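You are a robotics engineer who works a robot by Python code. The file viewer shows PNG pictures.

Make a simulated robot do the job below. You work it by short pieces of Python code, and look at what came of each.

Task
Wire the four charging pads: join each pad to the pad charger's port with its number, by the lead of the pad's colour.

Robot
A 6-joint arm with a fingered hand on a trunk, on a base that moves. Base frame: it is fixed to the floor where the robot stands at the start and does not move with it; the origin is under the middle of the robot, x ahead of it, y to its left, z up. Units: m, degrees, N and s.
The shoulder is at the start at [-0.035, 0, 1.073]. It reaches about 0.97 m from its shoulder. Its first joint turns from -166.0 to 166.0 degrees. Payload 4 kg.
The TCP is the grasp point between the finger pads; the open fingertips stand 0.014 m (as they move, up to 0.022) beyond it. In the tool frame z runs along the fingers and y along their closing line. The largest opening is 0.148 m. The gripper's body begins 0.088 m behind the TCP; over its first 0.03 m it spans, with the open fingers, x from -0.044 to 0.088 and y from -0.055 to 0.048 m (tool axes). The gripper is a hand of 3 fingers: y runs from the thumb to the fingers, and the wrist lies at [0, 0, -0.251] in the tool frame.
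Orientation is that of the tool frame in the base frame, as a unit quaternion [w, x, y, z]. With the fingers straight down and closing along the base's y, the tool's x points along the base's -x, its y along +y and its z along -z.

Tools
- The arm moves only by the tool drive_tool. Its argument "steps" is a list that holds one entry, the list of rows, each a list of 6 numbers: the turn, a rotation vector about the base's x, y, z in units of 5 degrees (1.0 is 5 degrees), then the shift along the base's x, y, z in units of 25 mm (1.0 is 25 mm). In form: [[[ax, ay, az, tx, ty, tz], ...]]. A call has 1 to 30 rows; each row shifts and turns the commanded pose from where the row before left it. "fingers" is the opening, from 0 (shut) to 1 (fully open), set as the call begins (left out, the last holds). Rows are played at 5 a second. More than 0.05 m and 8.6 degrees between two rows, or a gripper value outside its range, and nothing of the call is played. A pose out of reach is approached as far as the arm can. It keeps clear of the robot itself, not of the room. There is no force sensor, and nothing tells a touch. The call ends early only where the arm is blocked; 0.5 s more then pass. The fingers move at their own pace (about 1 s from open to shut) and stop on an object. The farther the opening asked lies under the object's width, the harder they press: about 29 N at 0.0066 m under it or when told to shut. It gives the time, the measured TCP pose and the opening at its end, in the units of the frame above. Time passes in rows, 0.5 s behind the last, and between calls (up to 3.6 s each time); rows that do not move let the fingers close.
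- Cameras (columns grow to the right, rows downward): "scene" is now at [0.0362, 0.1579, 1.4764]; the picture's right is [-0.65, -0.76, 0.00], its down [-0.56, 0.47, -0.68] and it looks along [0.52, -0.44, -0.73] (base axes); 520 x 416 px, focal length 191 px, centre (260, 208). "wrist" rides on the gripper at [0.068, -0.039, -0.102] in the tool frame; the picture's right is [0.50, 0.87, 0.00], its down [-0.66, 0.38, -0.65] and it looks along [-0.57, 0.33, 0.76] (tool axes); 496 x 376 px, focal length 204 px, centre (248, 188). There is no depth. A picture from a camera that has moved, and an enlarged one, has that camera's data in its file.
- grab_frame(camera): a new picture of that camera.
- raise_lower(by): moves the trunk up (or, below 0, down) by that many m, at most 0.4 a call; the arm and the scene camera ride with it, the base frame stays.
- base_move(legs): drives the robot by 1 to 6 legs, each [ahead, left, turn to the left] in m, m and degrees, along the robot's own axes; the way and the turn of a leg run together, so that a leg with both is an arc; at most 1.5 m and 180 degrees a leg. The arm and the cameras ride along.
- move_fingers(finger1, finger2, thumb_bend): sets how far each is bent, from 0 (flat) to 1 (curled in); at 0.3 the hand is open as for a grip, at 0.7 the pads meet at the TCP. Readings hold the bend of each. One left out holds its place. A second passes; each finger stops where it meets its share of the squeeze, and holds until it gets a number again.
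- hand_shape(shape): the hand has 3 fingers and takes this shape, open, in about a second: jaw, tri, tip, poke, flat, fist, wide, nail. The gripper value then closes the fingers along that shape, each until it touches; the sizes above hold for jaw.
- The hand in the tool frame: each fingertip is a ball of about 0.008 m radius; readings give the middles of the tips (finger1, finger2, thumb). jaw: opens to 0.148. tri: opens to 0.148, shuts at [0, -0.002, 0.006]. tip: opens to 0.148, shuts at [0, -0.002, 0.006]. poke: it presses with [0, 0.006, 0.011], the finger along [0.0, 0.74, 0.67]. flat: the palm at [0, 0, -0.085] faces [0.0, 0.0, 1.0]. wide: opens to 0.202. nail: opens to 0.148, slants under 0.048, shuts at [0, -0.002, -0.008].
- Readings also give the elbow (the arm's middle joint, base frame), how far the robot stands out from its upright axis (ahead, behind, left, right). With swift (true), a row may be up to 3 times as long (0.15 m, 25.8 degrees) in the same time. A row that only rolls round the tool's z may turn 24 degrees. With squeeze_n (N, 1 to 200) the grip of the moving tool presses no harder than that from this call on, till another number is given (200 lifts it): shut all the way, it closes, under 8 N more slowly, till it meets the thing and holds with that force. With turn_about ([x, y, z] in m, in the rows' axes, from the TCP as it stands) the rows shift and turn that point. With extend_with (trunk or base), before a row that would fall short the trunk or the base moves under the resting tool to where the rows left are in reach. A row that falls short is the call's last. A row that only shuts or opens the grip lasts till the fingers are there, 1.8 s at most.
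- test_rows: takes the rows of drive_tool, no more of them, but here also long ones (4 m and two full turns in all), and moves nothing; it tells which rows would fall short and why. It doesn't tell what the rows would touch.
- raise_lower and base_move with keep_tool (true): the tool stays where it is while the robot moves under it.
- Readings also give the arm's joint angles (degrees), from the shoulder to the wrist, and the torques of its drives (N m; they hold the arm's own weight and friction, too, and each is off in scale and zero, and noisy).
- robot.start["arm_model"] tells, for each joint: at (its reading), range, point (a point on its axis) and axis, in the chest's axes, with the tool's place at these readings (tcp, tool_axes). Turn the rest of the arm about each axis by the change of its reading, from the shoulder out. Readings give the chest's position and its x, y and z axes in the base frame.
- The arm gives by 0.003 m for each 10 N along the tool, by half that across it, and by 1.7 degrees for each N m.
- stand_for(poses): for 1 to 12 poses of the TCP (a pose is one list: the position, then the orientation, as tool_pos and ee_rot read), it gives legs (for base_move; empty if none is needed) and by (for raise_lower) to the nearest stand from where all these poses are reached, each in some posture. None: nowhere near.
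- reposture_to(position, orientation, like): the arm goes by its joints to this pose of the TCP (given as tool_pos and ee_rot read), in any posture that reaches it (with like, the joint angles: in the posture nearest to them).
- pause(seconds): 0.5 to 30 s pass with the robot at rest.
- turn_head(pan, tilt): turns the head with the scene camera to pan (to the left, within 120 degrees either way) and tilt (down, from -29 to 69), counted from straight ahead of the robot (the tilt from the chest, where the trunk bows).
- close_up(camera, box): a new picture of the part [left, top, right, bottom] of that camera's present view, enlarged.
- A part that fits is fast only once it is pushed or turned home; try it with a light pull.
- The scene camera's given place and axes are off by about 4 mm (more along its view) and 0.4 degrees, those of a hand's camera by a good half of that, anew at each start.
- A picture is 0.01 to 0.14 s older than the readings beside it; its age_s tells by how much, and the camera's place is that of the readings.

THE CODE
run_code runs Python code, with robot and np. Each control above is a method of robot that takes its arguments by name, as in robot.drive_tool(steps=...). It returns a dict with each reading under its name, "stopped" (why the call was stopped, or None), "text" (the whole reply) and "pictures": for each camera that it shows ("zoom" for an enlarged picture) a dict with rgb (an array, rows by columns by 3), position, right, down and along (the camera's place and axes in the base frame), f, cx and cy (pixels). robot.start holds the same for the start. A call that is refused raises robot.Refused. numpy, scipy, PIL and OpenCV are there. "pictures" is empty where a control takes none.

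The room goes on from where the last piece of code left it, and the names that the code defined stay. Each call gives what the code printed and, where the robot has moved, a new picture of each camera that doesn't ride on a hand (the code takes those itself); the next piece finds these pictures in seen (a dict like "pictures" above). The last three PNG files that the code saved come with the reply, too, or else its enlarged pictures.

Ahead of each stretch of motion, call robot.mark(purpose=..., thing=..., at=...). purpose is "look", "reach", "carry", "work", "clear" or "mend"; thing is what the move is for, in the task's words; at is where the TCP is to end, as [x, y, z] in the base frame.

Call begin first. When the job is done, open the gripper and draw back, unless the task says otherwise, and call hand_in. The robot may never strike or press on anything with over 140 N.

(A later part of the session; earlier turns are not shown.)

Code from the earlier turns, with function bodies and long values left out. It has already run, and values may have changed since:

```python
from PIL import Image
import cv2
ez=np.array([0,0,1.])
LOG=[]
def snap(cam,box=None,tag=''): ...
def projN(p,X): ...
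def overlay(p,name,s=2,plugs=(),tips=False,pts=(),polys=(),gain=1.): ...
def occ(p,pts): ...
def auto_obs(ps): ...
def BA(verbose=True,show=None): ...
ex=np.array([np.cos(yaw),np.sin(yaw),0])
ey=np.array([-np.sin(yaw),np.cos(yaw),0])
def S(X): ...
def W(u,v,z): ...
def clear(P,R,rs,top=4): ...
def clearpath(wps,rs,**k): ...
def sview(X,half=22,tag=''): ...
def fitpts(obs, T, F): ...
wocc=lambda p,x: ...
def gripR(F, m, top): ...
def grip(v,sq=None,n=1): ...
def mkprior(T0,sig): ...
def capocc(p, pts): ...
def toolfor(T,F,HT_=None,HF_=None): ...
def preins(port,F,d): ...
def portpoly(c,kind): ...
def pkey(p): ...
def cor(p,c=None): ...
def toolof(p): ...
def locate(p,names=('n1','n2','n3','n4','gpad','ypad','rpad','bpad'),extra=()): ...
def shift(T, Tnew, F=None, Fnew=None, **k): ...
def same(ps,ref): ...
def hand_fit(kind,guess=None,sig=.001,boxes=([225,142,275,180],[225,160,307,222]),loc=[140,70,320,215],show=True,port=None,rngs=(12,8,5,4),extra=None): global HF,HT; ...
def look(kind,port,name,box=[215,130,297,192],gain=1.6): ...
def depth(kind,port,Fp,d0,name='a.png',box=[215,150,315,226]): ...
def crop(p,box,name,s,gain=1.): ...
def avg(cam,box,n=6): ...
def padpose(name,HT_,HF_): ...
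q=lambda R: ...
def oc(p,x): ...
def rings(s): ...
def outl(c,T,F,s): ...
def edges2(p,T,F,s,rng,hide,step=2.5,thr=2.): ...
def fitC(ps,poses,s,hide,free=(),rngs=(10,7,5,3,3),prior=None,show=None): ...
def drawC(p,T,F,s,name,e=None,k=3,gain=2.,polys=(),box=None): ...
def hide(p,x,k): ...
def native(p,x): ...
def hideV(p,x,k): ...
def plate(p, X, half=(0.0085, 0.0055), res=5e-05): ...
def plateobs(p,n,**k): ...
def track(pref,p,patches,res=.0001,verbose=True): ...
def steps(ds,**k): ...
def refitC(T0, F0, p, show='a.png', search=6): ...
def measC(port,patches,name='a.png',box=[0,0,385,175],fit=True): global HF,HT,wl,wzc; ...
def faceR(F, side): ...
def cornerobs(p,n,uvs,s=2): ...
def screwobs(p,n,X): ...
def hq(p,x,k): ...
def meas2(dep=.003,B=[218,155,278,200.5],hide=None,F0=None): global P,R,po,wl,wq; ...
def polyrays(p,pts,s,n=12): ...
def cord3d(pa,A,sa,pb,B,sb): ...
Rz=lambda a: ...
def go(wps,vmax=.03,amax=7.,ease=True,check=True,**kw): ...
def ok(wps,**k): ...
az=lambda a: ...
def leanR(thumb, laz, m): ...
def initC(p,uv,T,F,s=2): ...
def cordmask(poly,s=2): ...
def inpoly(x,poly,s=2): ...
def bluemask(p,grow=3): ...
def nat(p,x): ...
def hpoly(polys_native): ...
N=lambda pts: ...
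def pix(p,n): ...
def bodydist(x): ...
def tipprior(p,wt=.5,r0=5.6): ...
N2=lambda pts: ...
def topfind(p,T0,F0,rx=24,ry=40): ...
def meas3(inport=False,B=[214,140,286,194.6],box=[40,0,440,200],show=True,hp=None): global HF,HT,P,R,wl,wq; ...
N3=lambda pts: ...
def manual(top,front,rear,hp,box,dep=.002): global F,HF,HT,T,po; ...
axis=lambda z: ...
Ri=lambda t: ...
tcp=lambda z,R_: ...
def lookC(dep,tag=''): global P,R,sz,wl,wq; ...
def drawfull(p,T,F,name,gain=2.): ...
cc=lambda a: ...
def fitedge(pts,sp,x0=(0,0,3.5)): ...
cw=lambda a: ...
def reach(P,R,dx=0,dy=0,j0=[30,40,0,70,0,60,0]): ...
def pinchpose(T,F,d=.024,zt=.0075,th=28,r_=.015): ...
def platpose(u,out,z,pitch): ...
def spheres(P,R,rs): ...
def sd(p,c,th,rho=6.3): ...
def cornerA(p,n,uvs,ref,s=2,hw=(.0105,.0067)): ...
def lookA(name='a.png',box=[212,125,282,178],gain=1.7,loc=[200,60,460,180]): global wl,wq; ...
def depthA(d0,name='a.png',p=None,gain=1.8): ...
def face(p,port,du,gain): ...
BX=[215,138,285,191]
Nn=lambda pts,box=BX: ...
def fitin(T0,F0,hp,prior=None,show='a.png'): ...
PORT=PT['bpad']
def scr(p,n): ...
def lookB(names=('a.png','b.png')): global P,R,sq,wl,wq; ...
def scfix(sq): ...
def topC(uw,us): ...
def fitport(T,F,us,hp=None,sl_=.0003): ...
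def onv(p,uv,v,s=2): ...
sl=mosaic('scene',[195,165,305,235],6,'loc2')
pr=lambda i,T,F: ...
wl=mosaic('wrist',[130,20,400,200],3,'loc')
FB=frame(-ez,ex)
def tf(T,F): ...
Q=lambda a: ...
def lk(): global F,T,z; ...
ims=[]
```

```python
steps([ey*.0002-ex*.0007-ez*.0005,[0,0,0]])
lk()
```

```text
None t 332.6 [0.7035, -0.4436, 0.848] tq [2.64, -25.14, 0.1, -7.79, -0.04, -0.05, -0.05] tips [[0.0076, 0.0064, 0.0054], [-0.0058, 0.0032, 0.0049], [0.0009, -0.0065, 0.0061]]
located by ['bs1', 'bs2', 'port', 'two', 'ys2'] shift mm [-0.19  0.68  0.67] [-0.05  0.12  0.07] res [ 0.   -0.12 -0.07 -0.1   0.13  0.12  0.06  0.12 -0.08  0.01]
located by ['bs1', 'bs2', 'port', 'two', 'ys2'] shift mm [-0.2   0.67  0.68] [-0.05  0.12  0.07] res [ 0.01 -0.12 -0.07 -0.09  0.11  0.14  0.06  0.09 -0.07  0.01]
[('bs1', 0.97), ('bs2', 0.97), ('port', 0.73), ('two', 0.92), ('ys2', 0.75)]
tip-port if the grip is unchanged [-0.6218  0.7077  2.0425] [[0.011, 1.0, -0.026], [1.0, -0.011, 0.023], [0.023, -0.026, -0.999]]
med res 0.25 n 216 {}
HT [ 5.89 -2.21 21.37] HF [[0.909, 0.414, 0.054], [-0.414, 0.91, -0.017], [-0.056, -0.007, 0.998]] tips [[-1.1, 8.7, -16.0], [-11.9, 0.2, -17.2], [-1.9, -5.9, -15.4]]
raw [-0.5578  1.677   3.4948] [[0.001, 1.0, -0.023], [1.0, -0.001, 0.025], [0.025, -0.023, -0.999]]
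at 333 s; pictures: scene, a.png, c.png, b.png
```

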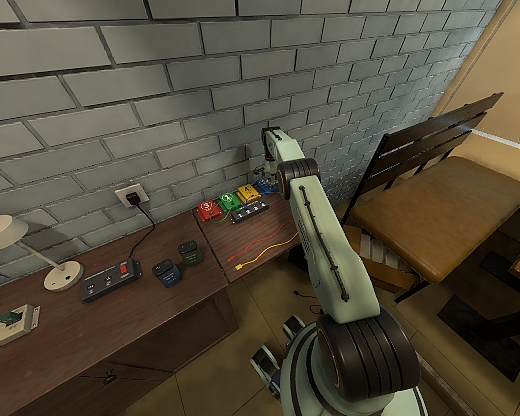

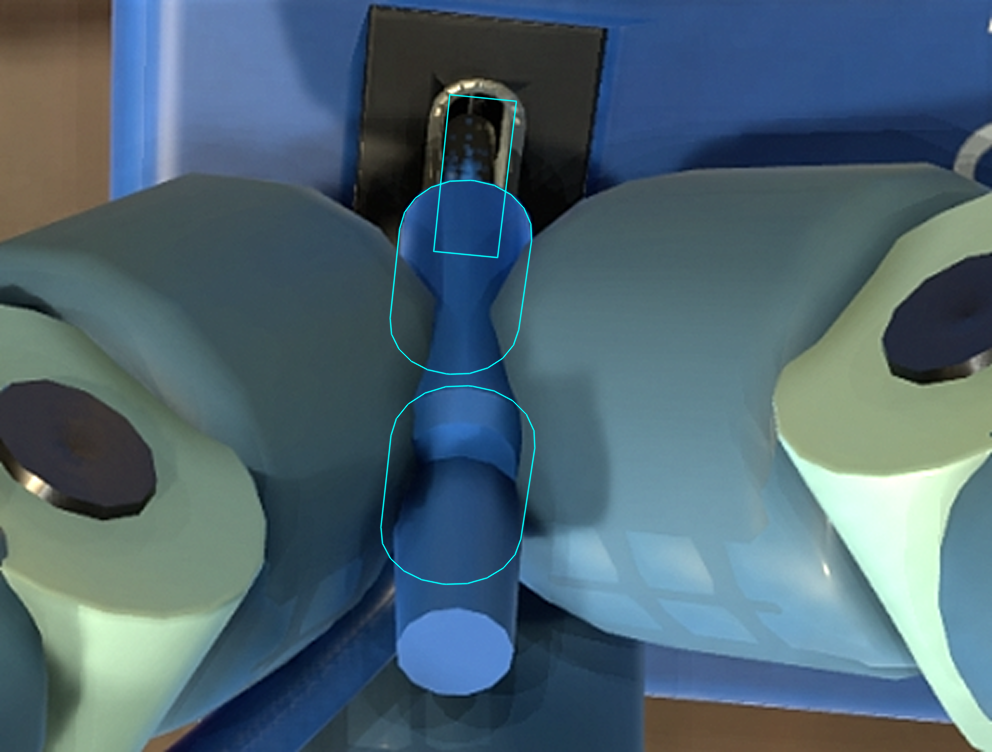

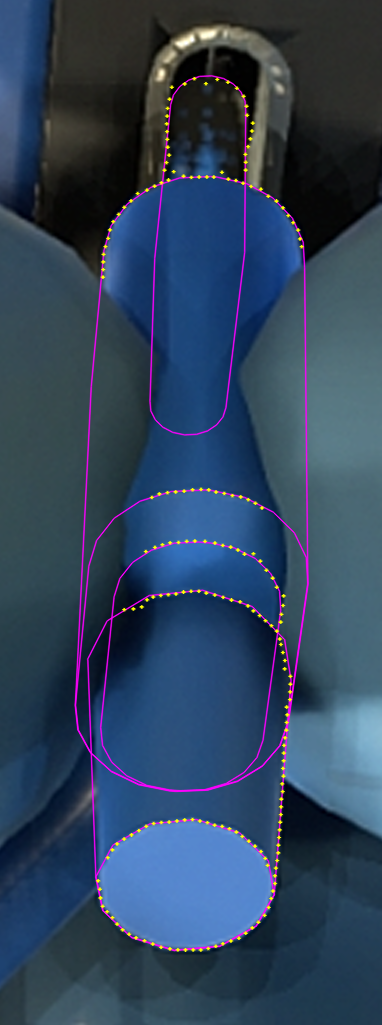

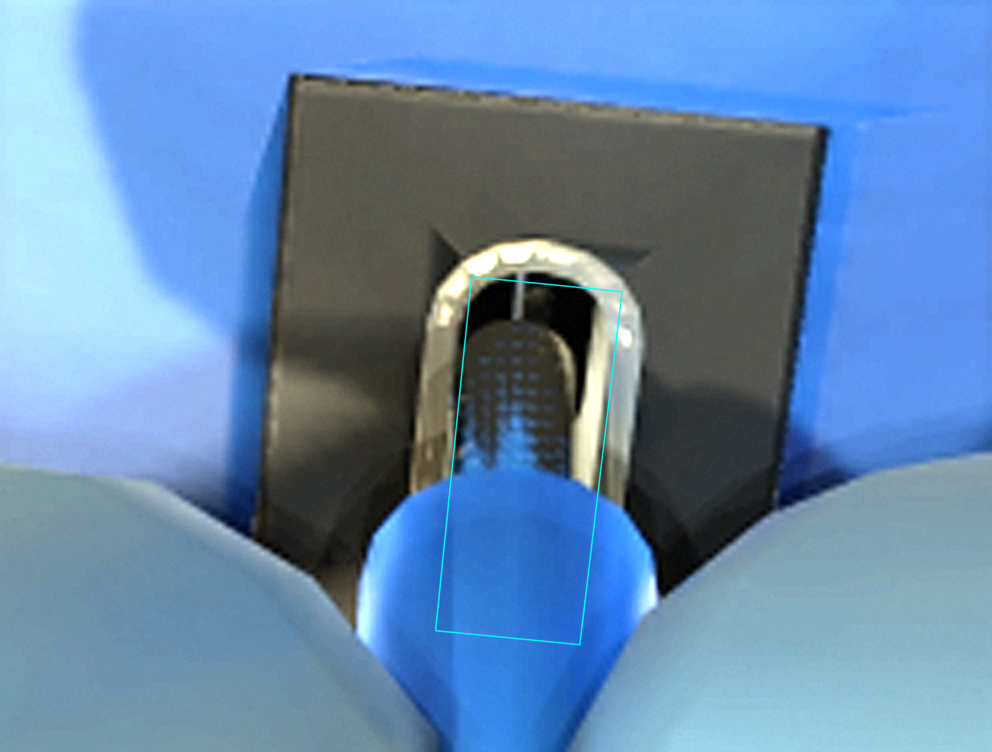

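```python
steps([-ey*.0003+ex*.0002-ez*.0012,-ez*.0014,[0,0,0]])
lk()
```

```text
None t 333.3 [0.7025, -0.4441, 0.8465] tq [3.2, -24.32, 0.11, -6.36, -0.07, 0.03, -0.03] tips [[0.0076, 0.0064, 0.0054], [-0.0058, 0.0032, 0.0049], [0.0009, -0.0065, 0.0061]]
located by ['bs1', 'bs2', 'port', 'two'] shift mm [0.37 1.9  1.06] [-0.01  0.09  0.05] res [ 0.01 -0.09 -0.13 -0.09  0.12  0.11  0.03  0.09]
located by ['bs1', 'bs2', 'port', 'two', 'ys2'] shift mm [0.37 1.91 0.99] [-0.03  0.1   0.06] res [ 0.02 -0.12 -0.07 -0.1   0.1   0.13  0.05  0.1  -0.06  0.01]
[('bs1', 0.97), ('bs2', 0.96), ('port', 0.67), ('two', 0.91), ('ys2', 0.66)]
tip-port if the grip is unchanged [-0.9376 -0.092   0.1636] [[0.012, 1.0, -0.026], [1.0, -0.011, 0.023], [0.023, -0.026, -0.999]]
med res 0.23 n 225 {}
HT [ 6.77 -2.07 20.98] HF [[0.916, 0.388, 0.098], [-0.39, 0.921, -0.009], [-0.094, -0.03, 0.995]] tips [[-1.1, 8.6, -15.5], [-12.1, 0.4, -17.3], [-2.3, -5.9, -15.3]]
raw [-0.3727  1.6422  1.9648] [[0.028, 1.0, 0.003], [0.998, -0.028, 0.063], [0.063, 0.001, -0.998]]
at 333 s; pictures: scene, a.png, c.png, b.png
```

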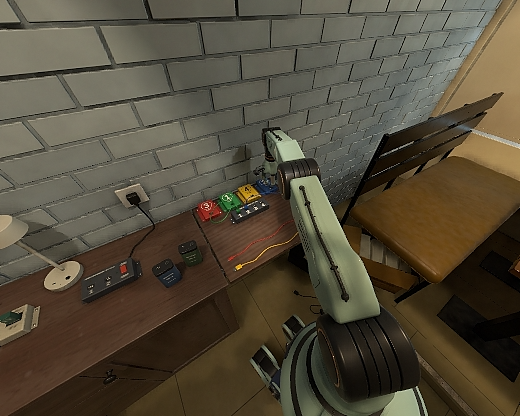

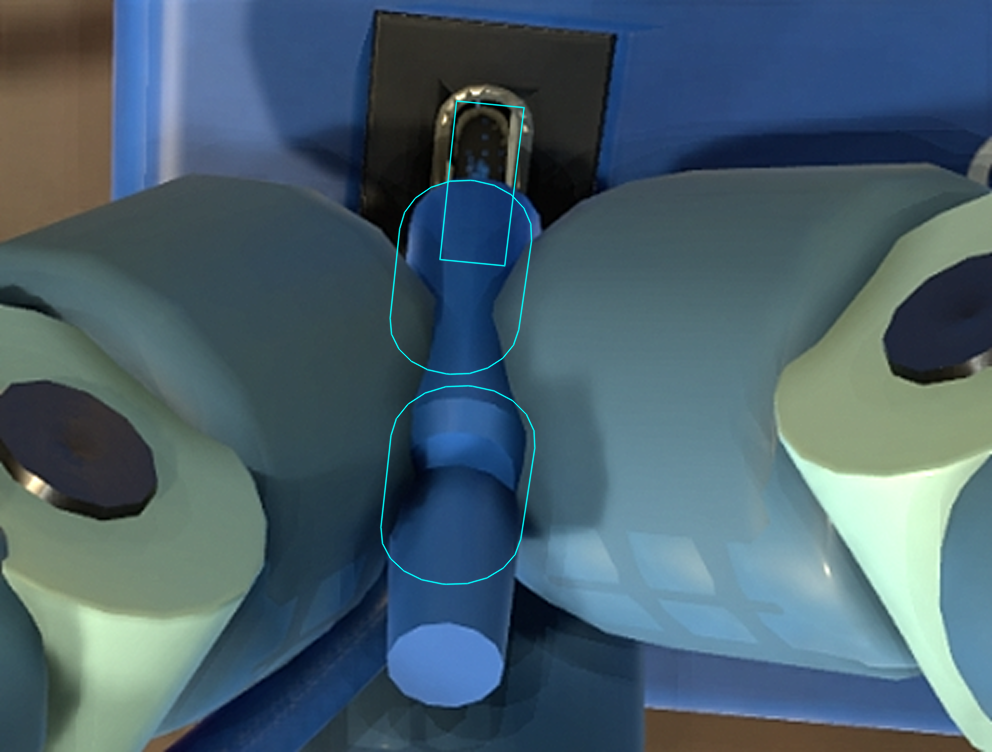

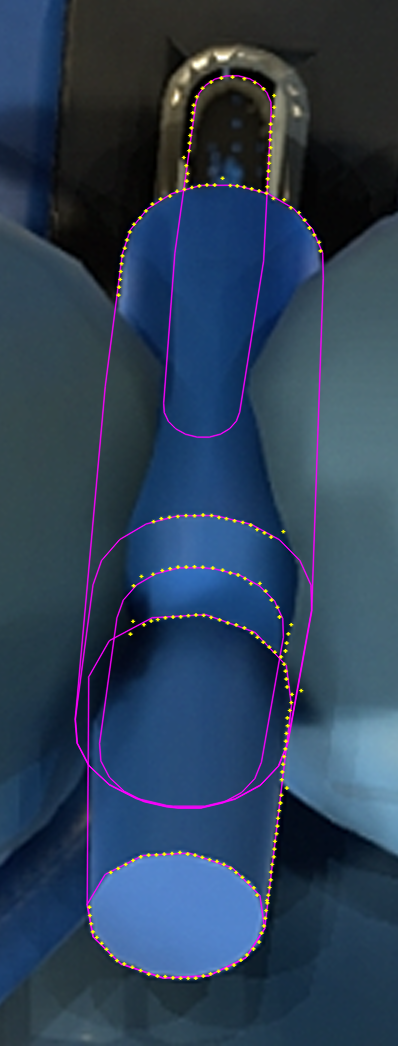

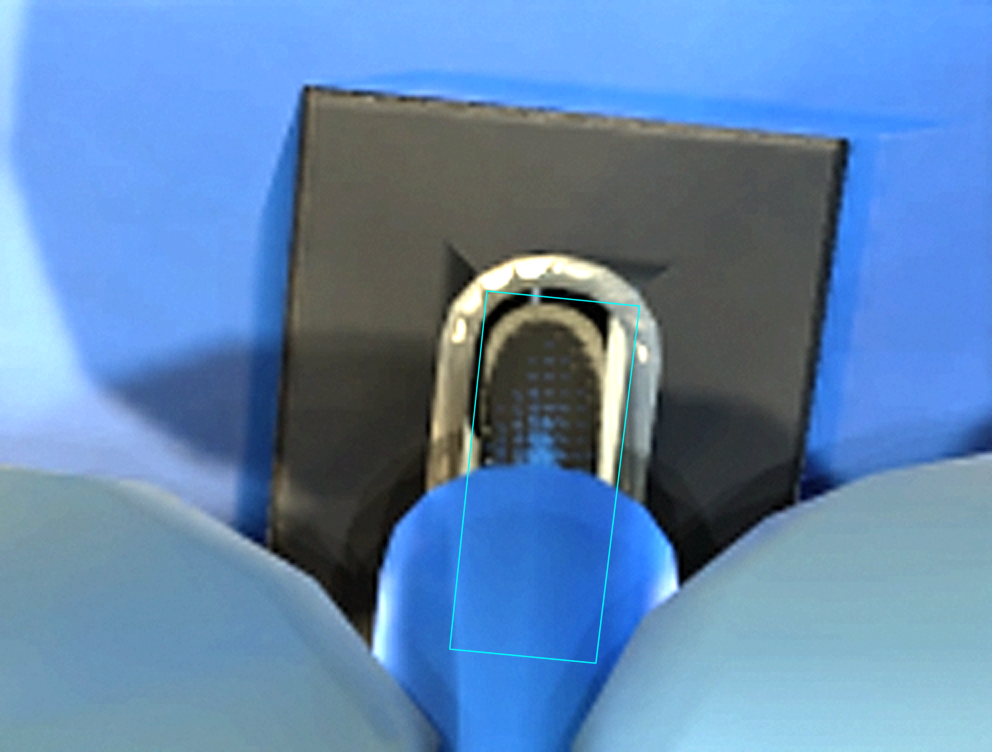

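```python
steps([ey*.0005+ex*.0004-ez*.001,-ez*.0014])
lk()
```

```text
None t 334.0 [0.7041, -0.4429, 0.8449] tq [2.38, -22.62, 0.04, -5.57, 0.07, -0.03, 0.0] tips [[0.0076, 0.0064, 0.0054], [-0.0058, 0.0032, 0.0049], [0.0009, -0.0065, 0.0061]]
located by ['bs1', 'bs2', 'port', 'two'] shift mm [-0.84  1.19  1.02] [-0.02  0.12  0.05] res [-0.   -0.09 -0.14 -0.09  0.13  0.12  0.03  0.08]
located by ['bs1', 'bs2', 'port', 'two', 'ys2'] shift mm [-0.84  1.21  0.96] [-0.04  0.12  0.05] res [ 0.01 -0.13 -0.08 -0.11  0.12  0.14  0.04  0.1  -0.06  0.02]
[('bs1', 0.96), ('bs2', 0.96), ('port', 0.63), ('two', 0.86), ('ys2', 0.64)]
tip-port if the grip is unchanged [-0.5761  0.406  -1.6101] [[0.011, 1.0, -0.024], [1.0, -0.011, 0.022], [0.022, -0.024, -0.999]]
med res 0.26 n 226 {}
HT [ 6.19 -2.11 20.89] HF [[0.911, 0.406, 0.078], [-0.405, 0.914, -0.022], [-0.08, -0.011, 0.997]] tips [[-0.9, 8.5, -15.5], [-11.8, 0.2, -17.0], [-1.9, -6.0, -15.1]]
raw [-0.2848  1.6319  0.2998] [[0.01, 1.0, -0.016], [0.999, -0.01, 0.048], [0.048, -0.016, -0.999]]
at 334 s; pictures: scene, a.png, c.png, b.png
```

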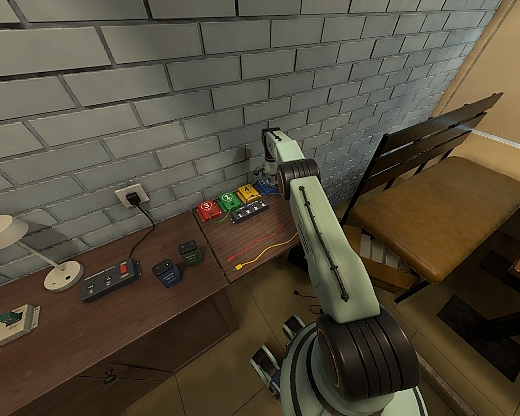

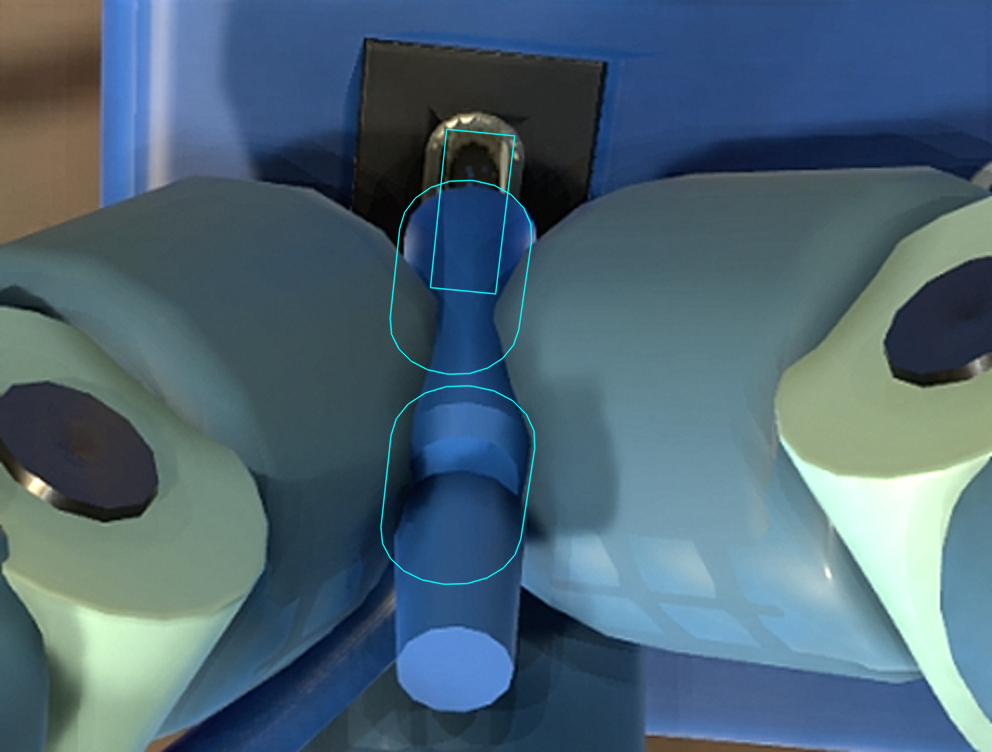

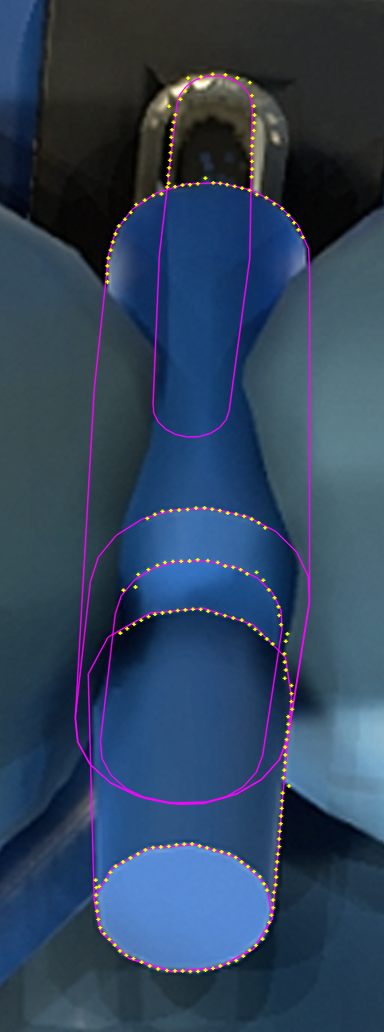

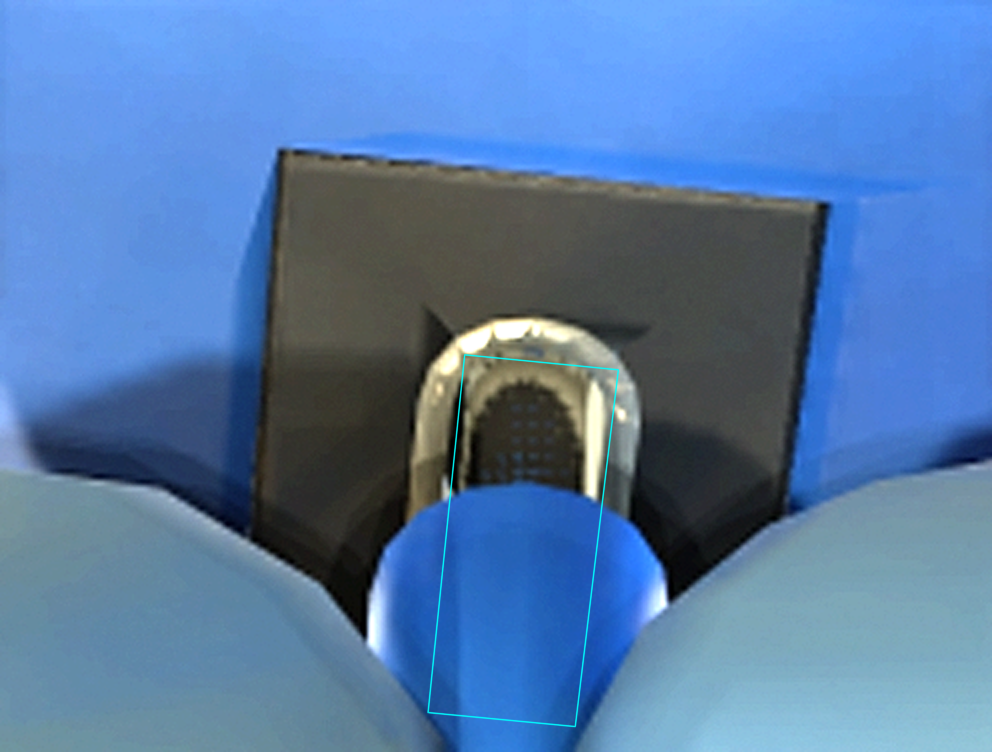

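```python
steps([ey*.0003+ex*.0001-ez*.0012,-ez*.0013])
lk()
```

```text
None t 334.6 [0.7037, -0.4432, 0.8435] tq [1.88, -20.6, 0.16, -4.48, 0.2, 0.02, -0.03] tips [[0.0089, 0.0074, 0.0054], [-0.0058, 0.0032, 0.0049], [0.0009, -0.0065, 0.0061]]
located by ['bs1', 'bs2', 'port', 'two'] shift mm [0.42 0.41 0.78] [-0.02  0.07 -0.02] res [ 0.03 -0.12 -0.12 -0.07  0.13  0.11 -0.01  0.1 ]
located by ['bs1', 'bs2', 'port', 'two'] shift mm [0.42 0.41 0.77] [-0.02  0.07 -0.01] res [ 0.03 -0.12 -0.12 -0.06  0.09  0.13  0.02  0.06]
[('bs1', 0.96), ('bs2', 0.97), ('port', 0.63), ('two', 0.84)]
tip-port if the grip is unchanged [-0.4211  0.2099 -2.2578] [[0.011, 1.0, -0.024], [1.0, -0.011, 0.022], [0.022, -0.024, -0.999]]
med res 0.34 n 144 {}
HT [ 6.42 -2.63 17.8 ] HF [[0.935, 0.352, -0.028], [-0.352, 0.936, 0.018], [0.032, -0.007, 0.999]] tips [[-1.6, 10.3, -12.3], [-13.9, 1.2, -12.5], [-4.2, -5.5, -11.6]]
raw [-0.4244  1.9562  2.7347] [[0.066, 0.998, -0.023], [0.996, -0.067, -0.064], [-0.066, -0.019, -0.998]]
at 335 s; pictures: scene, a.png, c.png, b.png
```

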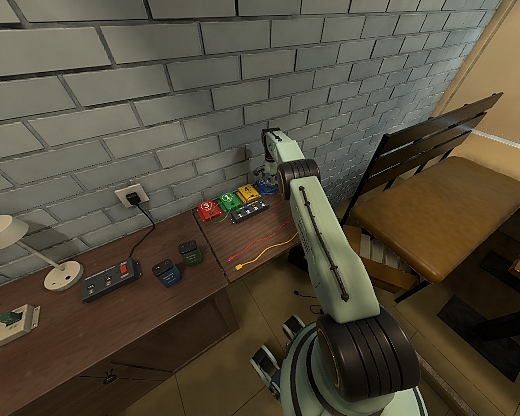

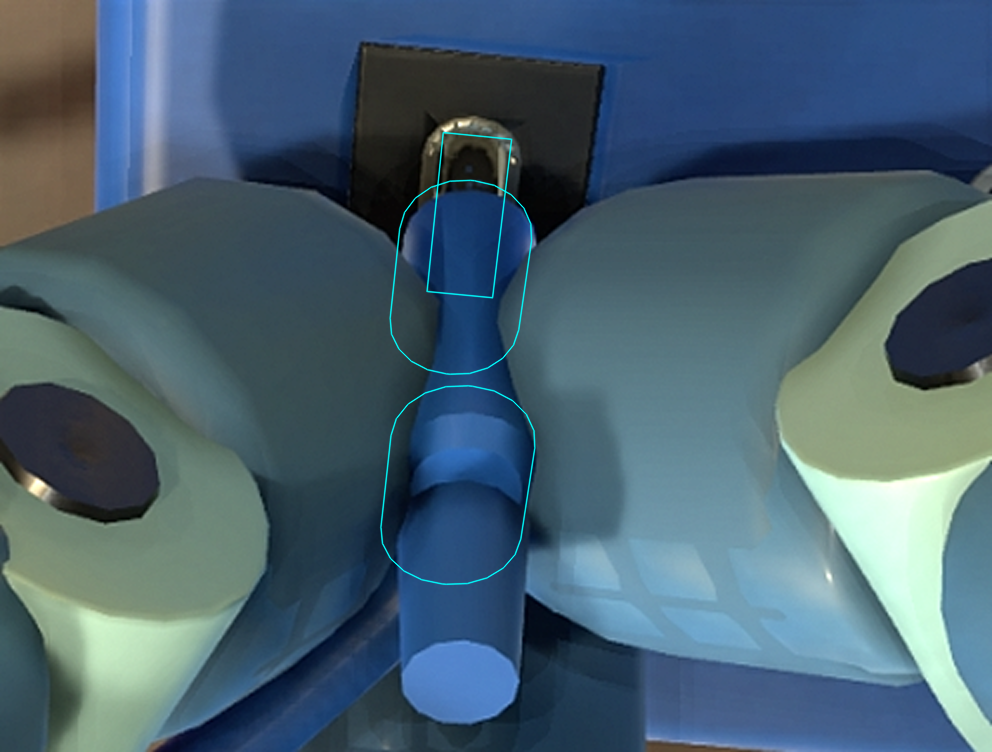

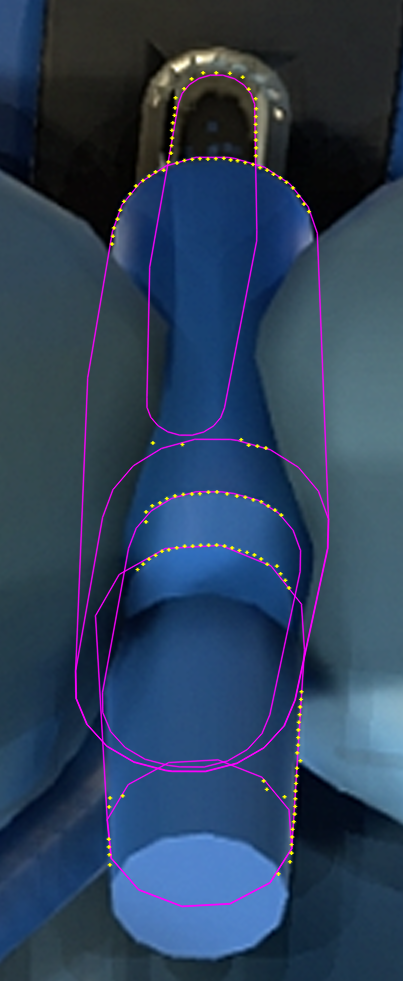

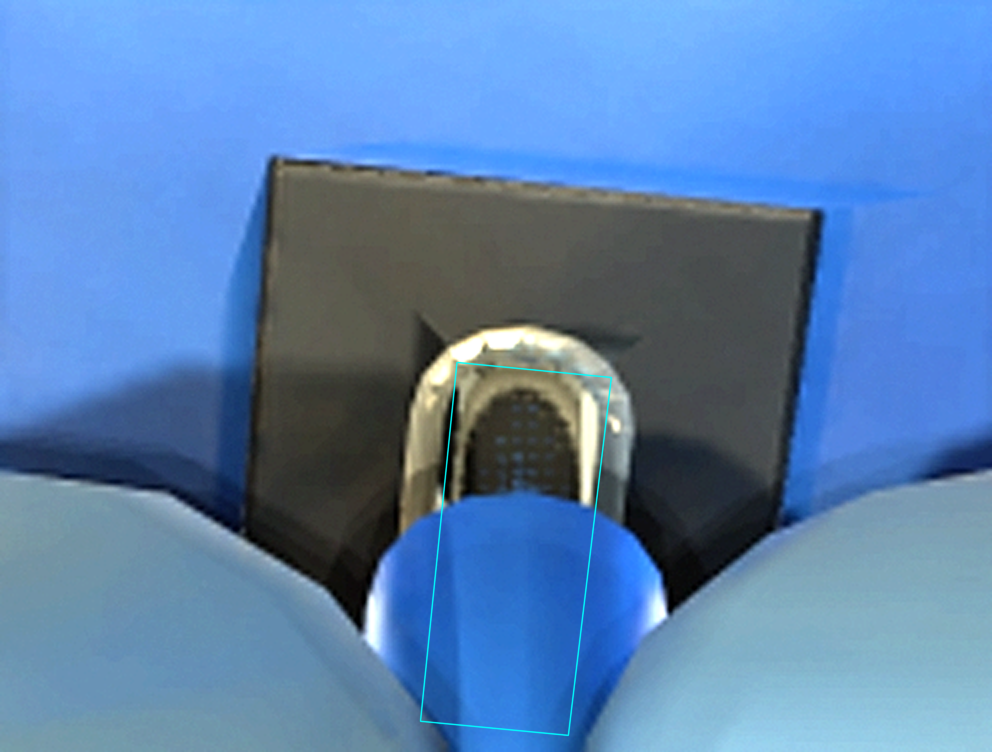

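```python
steps([ez*.002+ey*.0004,ez*.0012-ex*.0002])
steps([ex*.0010+ey*.0015+ez*.0015,ex*.0009+ey*.0012+ez*.003],fingers=.03)
T,F=lookB()
```

```text
None t 335.1 [0.7045, -0.4441, 0.8453] tq [2.66, -23.68, 0.15, -6.34, 0.13, 0.11, -0.03] tips [[0.0089, 0.0074, 0.0054], [-0.0058, 0.0032, 0.0049], [0.0009, -0.0065, 0.0061]]
None t 335.9 [0.7059, -0.4406, 0.8477] tq [3.08, -26.1, -0.02, -7.4, 0.05, 0.05, -0.05] tips [[0.0085, 0.006, 0.0059], [-0.0088, 0.0046, 0.0056], [0.0002, -0.0107, 0.0066]]
located by ['bs1', 'bs2', 'two', 'ys', 'ys2'] shift mm [0.04 0.7  1.68] [-0.08  0.09  0.  ] res [ 0.02  0.05 -0.06 -0.08  0.14  0.17  0.05 -0.12 -0.11  0.02]
located by ['bs1', 'bs2', 'two', 'ys', 'ys2'] shift mm [0.01 0.64 1.65] [-0.07  0.07  0.  ] res [ 0.01  0.05 -0.04 -0.07  0.12  0.12  0.03 -0.11 -0.09  0.03]
[('bs1', 0.95), ('bs2', 0.94), ('port', 0.34, 'no'), ('two', 0.76), ('ys', 0.96), ('ys2', 0.91)]
tip-port if the grip is unchanged [0.6021 3.9253 1.7284] [[0.013, 1.0, -0.026], [1.0, -0.012, 0.023], [0.023, -0.026, -0.999]]
at 336 s; pictures: scene, a.png, b.png
```

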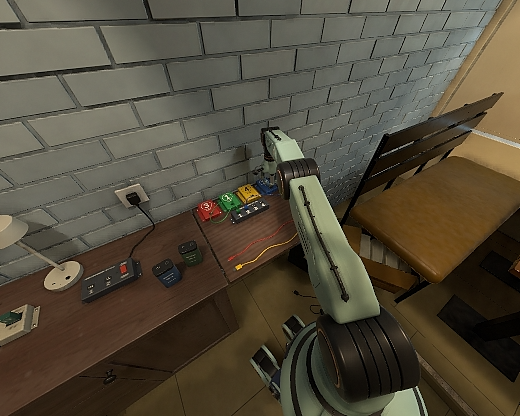

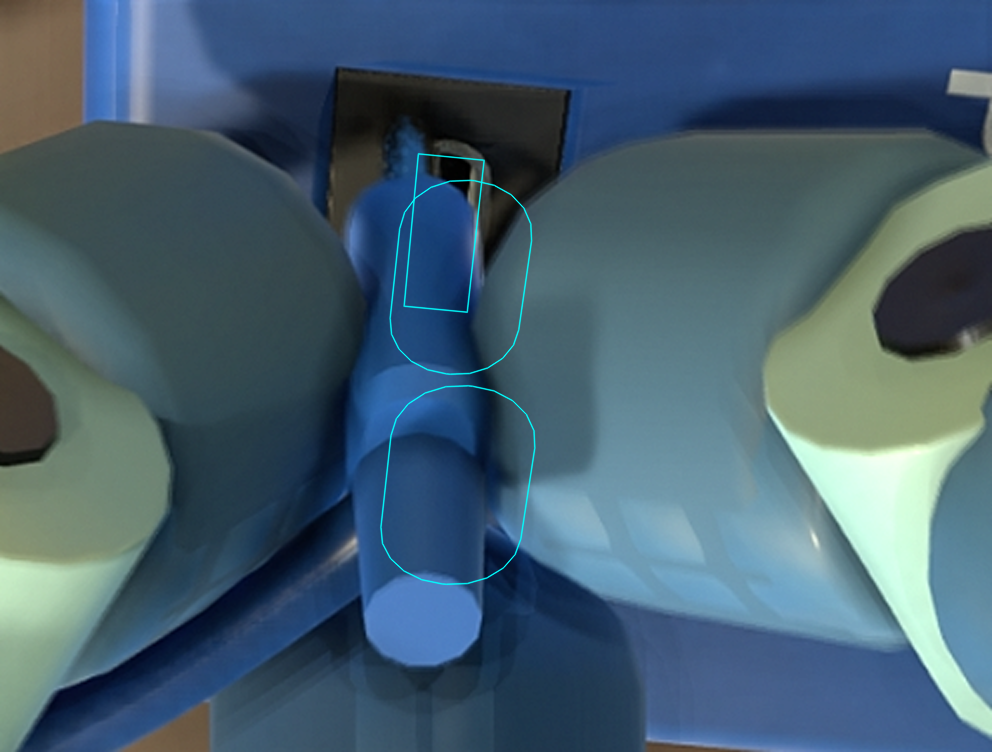

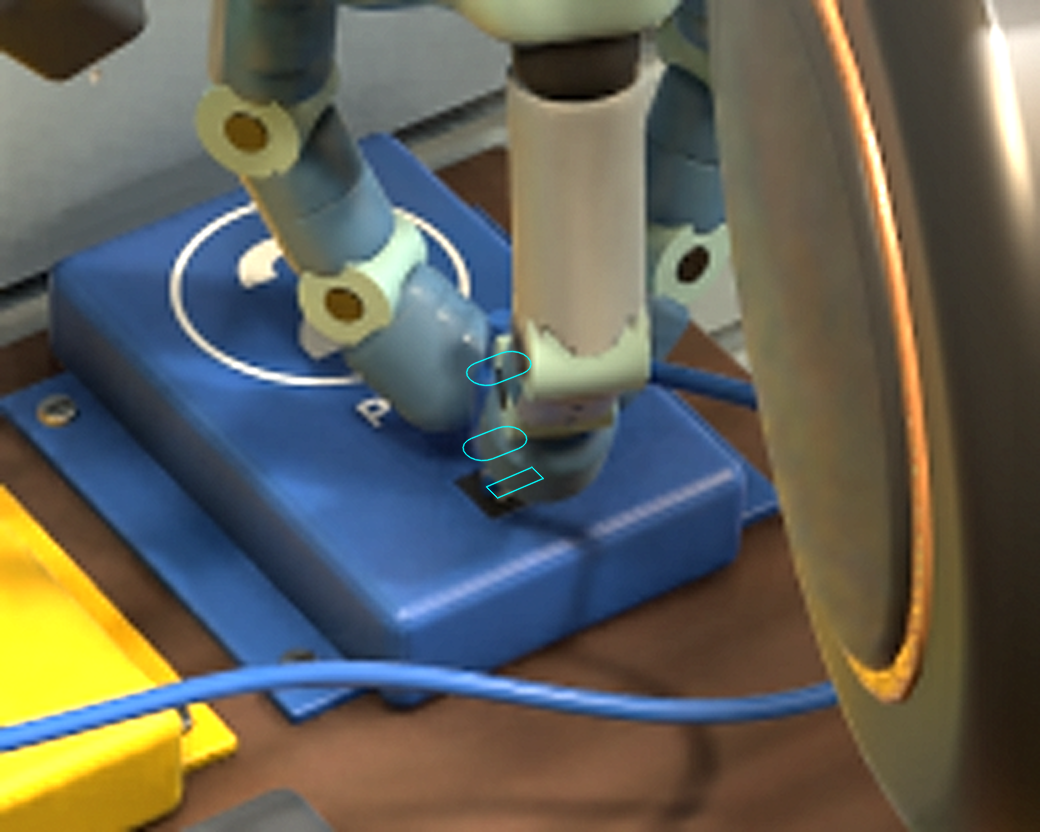

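```python
ims=[np.clip(LOG[i]['rgb']*2.,0,255).astype(np.uint8) for i in (357,358,363,366,371,376,381,386)]
Image.fromarray(np.vstack([np.hstack(ims[:4]),np.hstack(ims[4:])])).save('a.png')
idx=[i for i in range(355,395) if LOG[i]['cam']=='scene' and LOG[i]['f']>3000];print([(i,round(LOG[i]['t'],1)) for i in idx])
ims=[cv2.resize(np.clip(LOG[i]['rgb'][110:310,180:340]*2.2,0,255).astype(np.uint8),None,fx=2.5,fy=2.5,interpolation=cv2.INTER_CUBIC) for i in idx[:8]]
while len(ims)<8: ims.append(ims[0]*0)
Image.fromarray(np.vstack([np.hstack(ims[:4]),np.hstack(ims[4:])])).save('b.png')
for i in (357,358,363,366,371,376,381,386): print(i,LOG[i]['t'],(LOG[i]['tips']*1000).round(1).tolist())
for i in range(3): snap('wrist');LOG.pop()
wq=avg('wrist',BX,5);same([wq],wl);overlay(wq,'c.png',2,gain=2.5)
```

```text
[(368, 198.7), (373, 200.4), (378, 201.6), (383, 202.5), (388, 203.1), (393, 205.0)]
357 192.7 [[6.2, 7.3, 6.9], [-4.9, 2.1, 6.1], [0.5, -9.0, 5.2]]
358 193.9 [[6.2, 7.3, 6.9], [-4.9, 2.1, 6.1], [0.5, -9.0, 5.2]]
363 195.8 [[12.1, 7.2, 5.9], [-12.4, 7.1, 6.3], [-0.1, -14.9, 6.8]]
366 198.7 [[6.3, 2.1, 6.2], [-7.6, 2.6, 6.3], [-0.5, -7.9, 5.4]]
371 200.4 [[6.3, 2.1, 6.2], [-7.6, 2.6, 6.3], [-0.1, -8.1, 6.0]]
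376 201.6 [[6.3, 2.1, 6.2], [-7.6, 2.6, 6.3], [0.2, -8.5, 5.2]]
381 202.5 [[5.3, 2.2, 4.8], [-5.6, 3.4, 6.0], [-0.1, -7.6, 5.2]]
386 203.1 [[5.3, 2.2, 4.8], [-5.6, 3.4, 6.0], [-0.1, -7.6, 5.2]]
at 336 s; pictures: a.png, b.png, c.png
```

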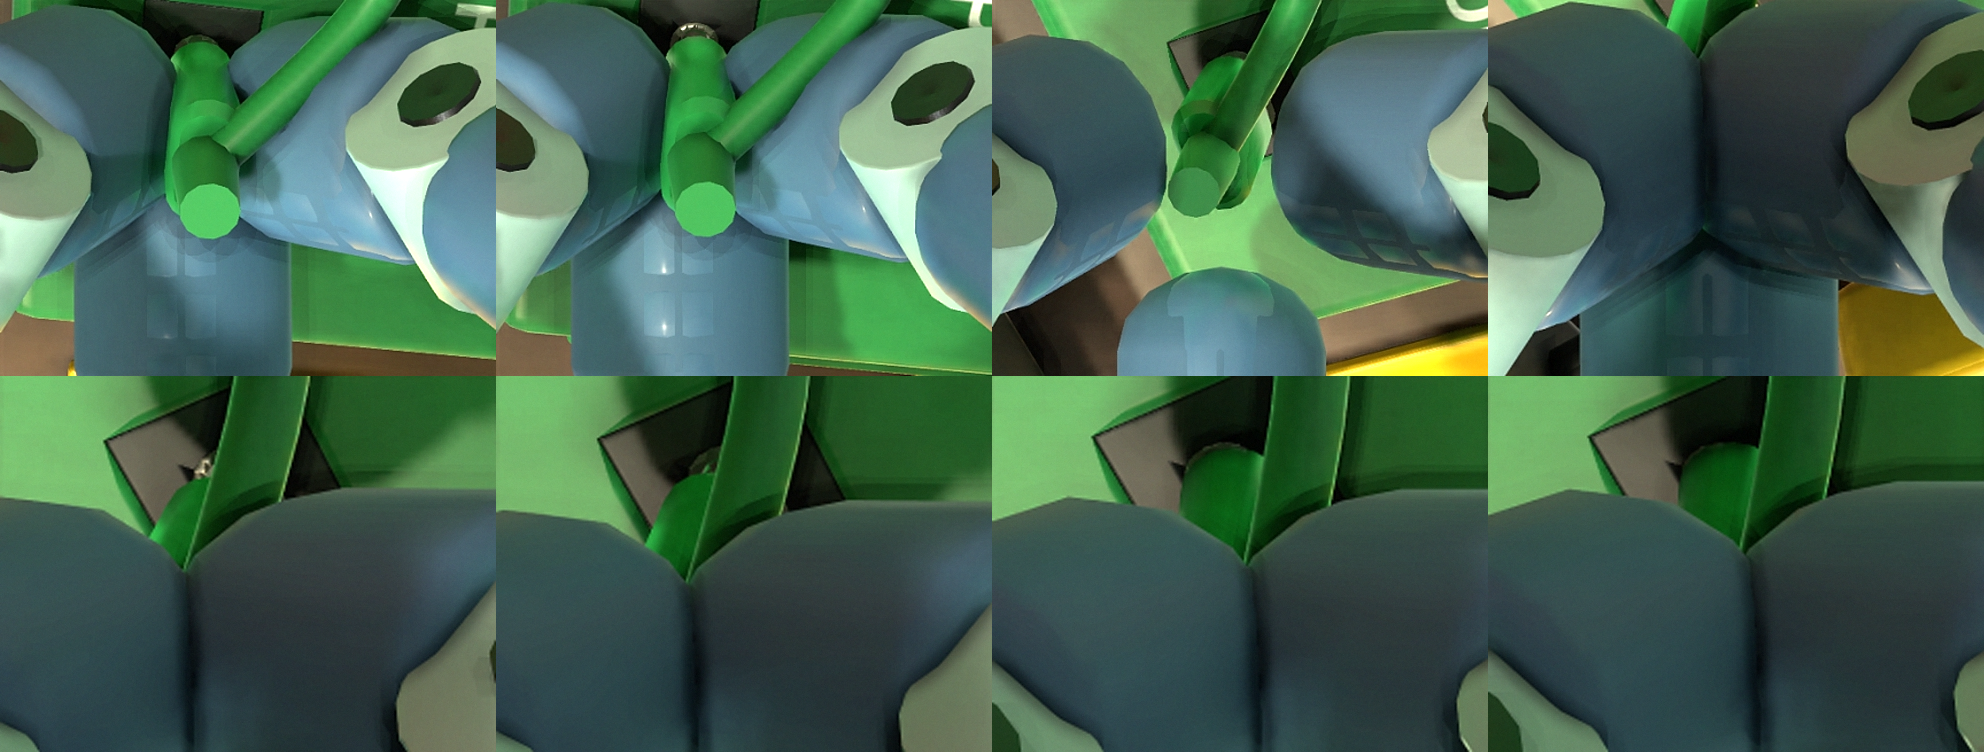

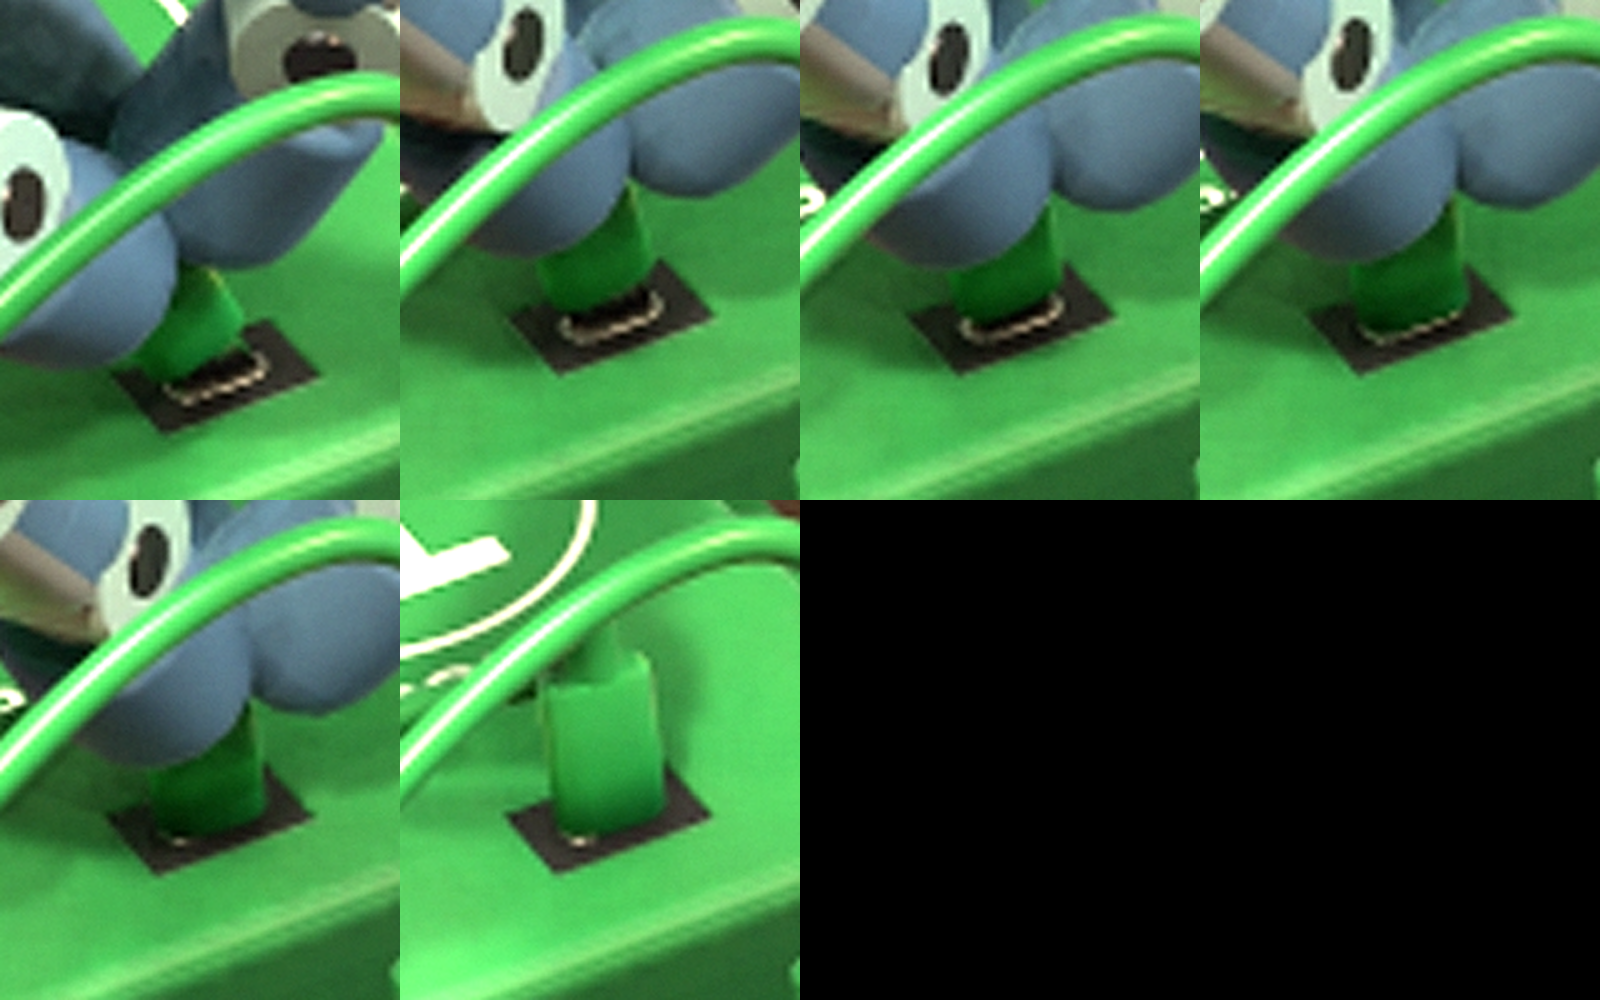

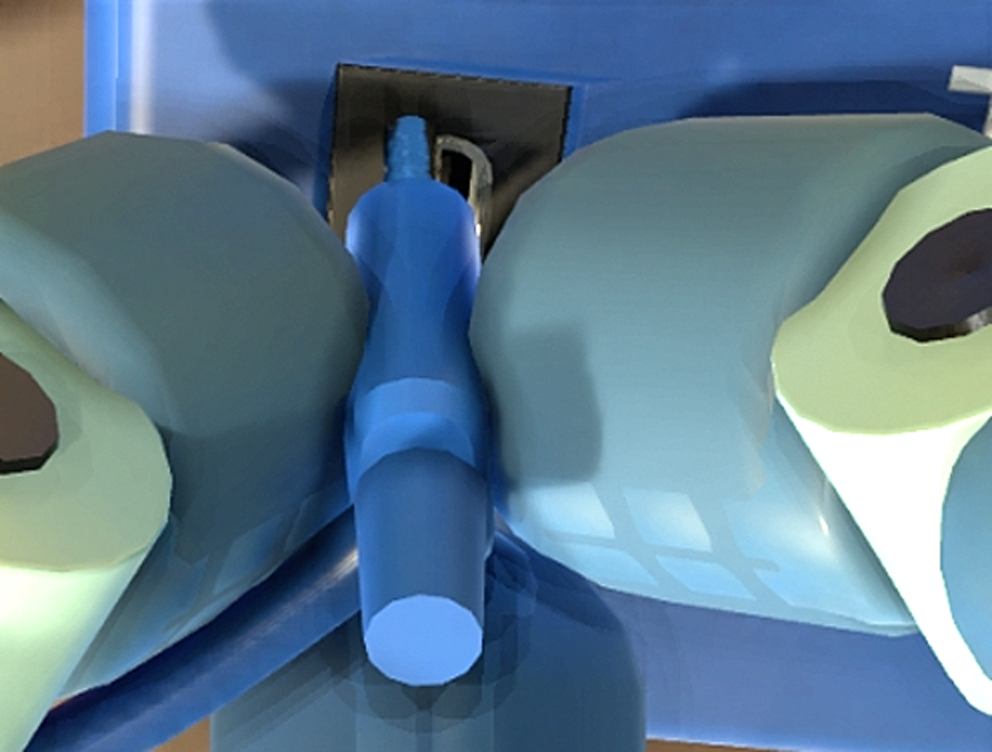

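```python
robot.mark(purpose='mend',thing='blue lead, small plug into the blue pad',at=[float(x) for x in tf(PORT-ez*.007,FB)[0]])
steps([ez*.001],fingers=0,squeeze_n=7)
T,F=lookB()
```

```text
None t 337.2 [0.7067, -0.4404, 0.8483] tq [2.86, -25.24, 0.24, -7.76, 0.0, -0.04, -0.01] tips [[0.01, 0.0061, 0.006], [-0.0031, 0.0011, 0.0065], [-0.0002, -0.0116, 0.0056]]
located by ['bs1', 'bs2', 'two', 'ys', 'ys2'] shift mm [0.1  0.52 1.69] [-0.07  0.07 -0.05] res [ 0.01  0.05 -0.05 -0.08  0.12  0.15  0.05 -0.13 -0.1   0.03]
located by ['bs1', 'bs2', 'two', 'ys', 'ys2'] shift mm [0.07 0.47 1.66] [-0.06  0.06 -0.04] res [ 0.01  0.05 -0.04 -0.06  0.1   0.11  0.03 -0.12 -0.08  0.04]
[('bs1', 0.96), ('bs2', 0.94), ('port', 0.48, 'no'), ('two', 0.79), ('ys', 0.96), ('ys2', 0.91)]
tip-port if the grip is unchanged [0.6349 3.963  2.799 ] [[0.013, 1.0, -0.026], [1.0, -0.012, 0.022], [0.022, -0.026, -0.999]]
at 337 s; pictures: scene, a.png, b.png
```

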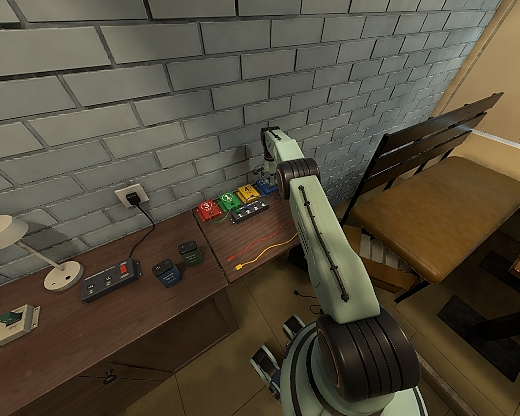

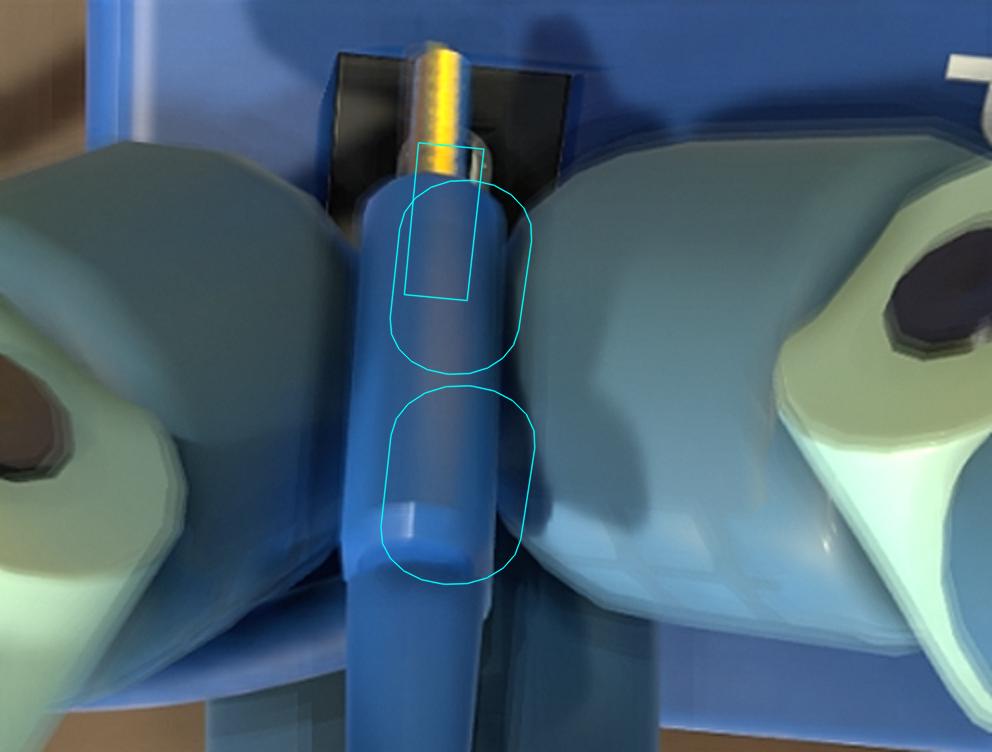

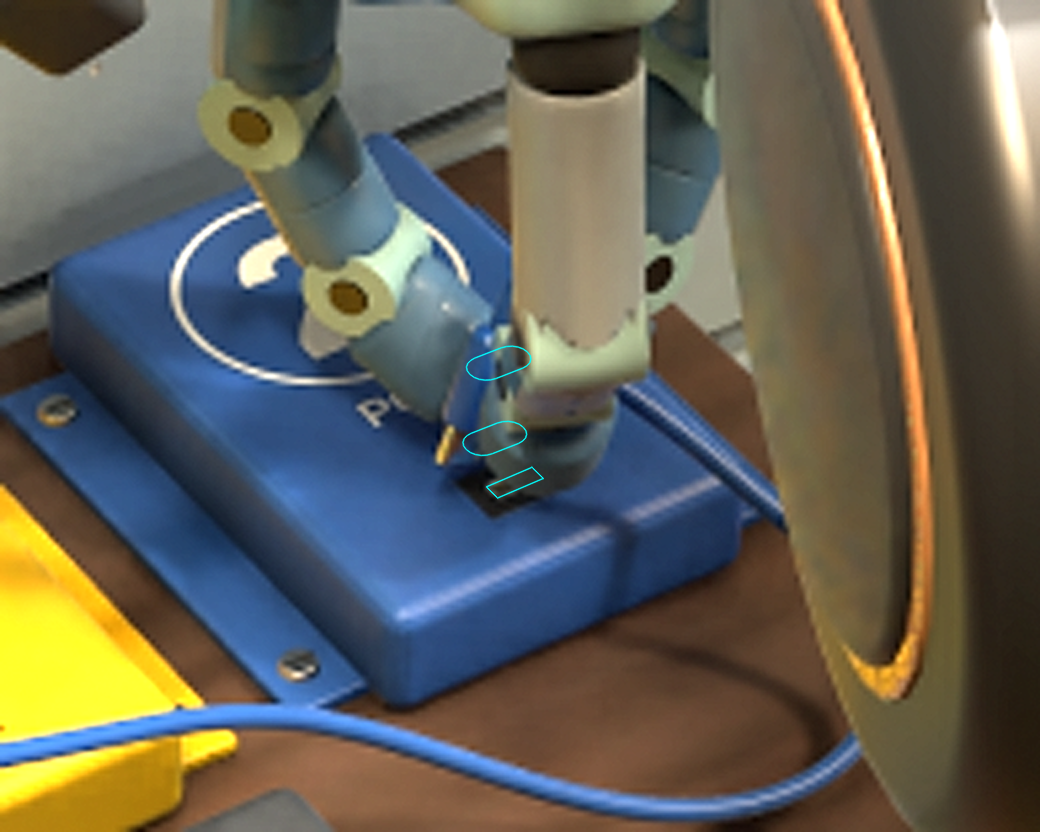

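```python
for i in range(3): snap('wrist');LOG.pop()
wq=avg('wrist',[205,125,295,205],4);overlay(wq,'a.png',2,gain=2.2)
u=projN(cor(sl),PORT+ez*.014)/6+[195,165];sq=avg('scene',[u[0]-8,u[1]-6.4,u[0]+8,u[1]+6.4],6);overlay(sq,'b.png',2,gain=2.2)
s0=avg('scene',[235,175,305,231],3);overlay(s0,'c.png',2,gain=1.6)
print(wq['t'],wq.get('age_s'))
```

```text
337.2 0.021
at 337 s; pictures: a.png, b.png, c.png
```

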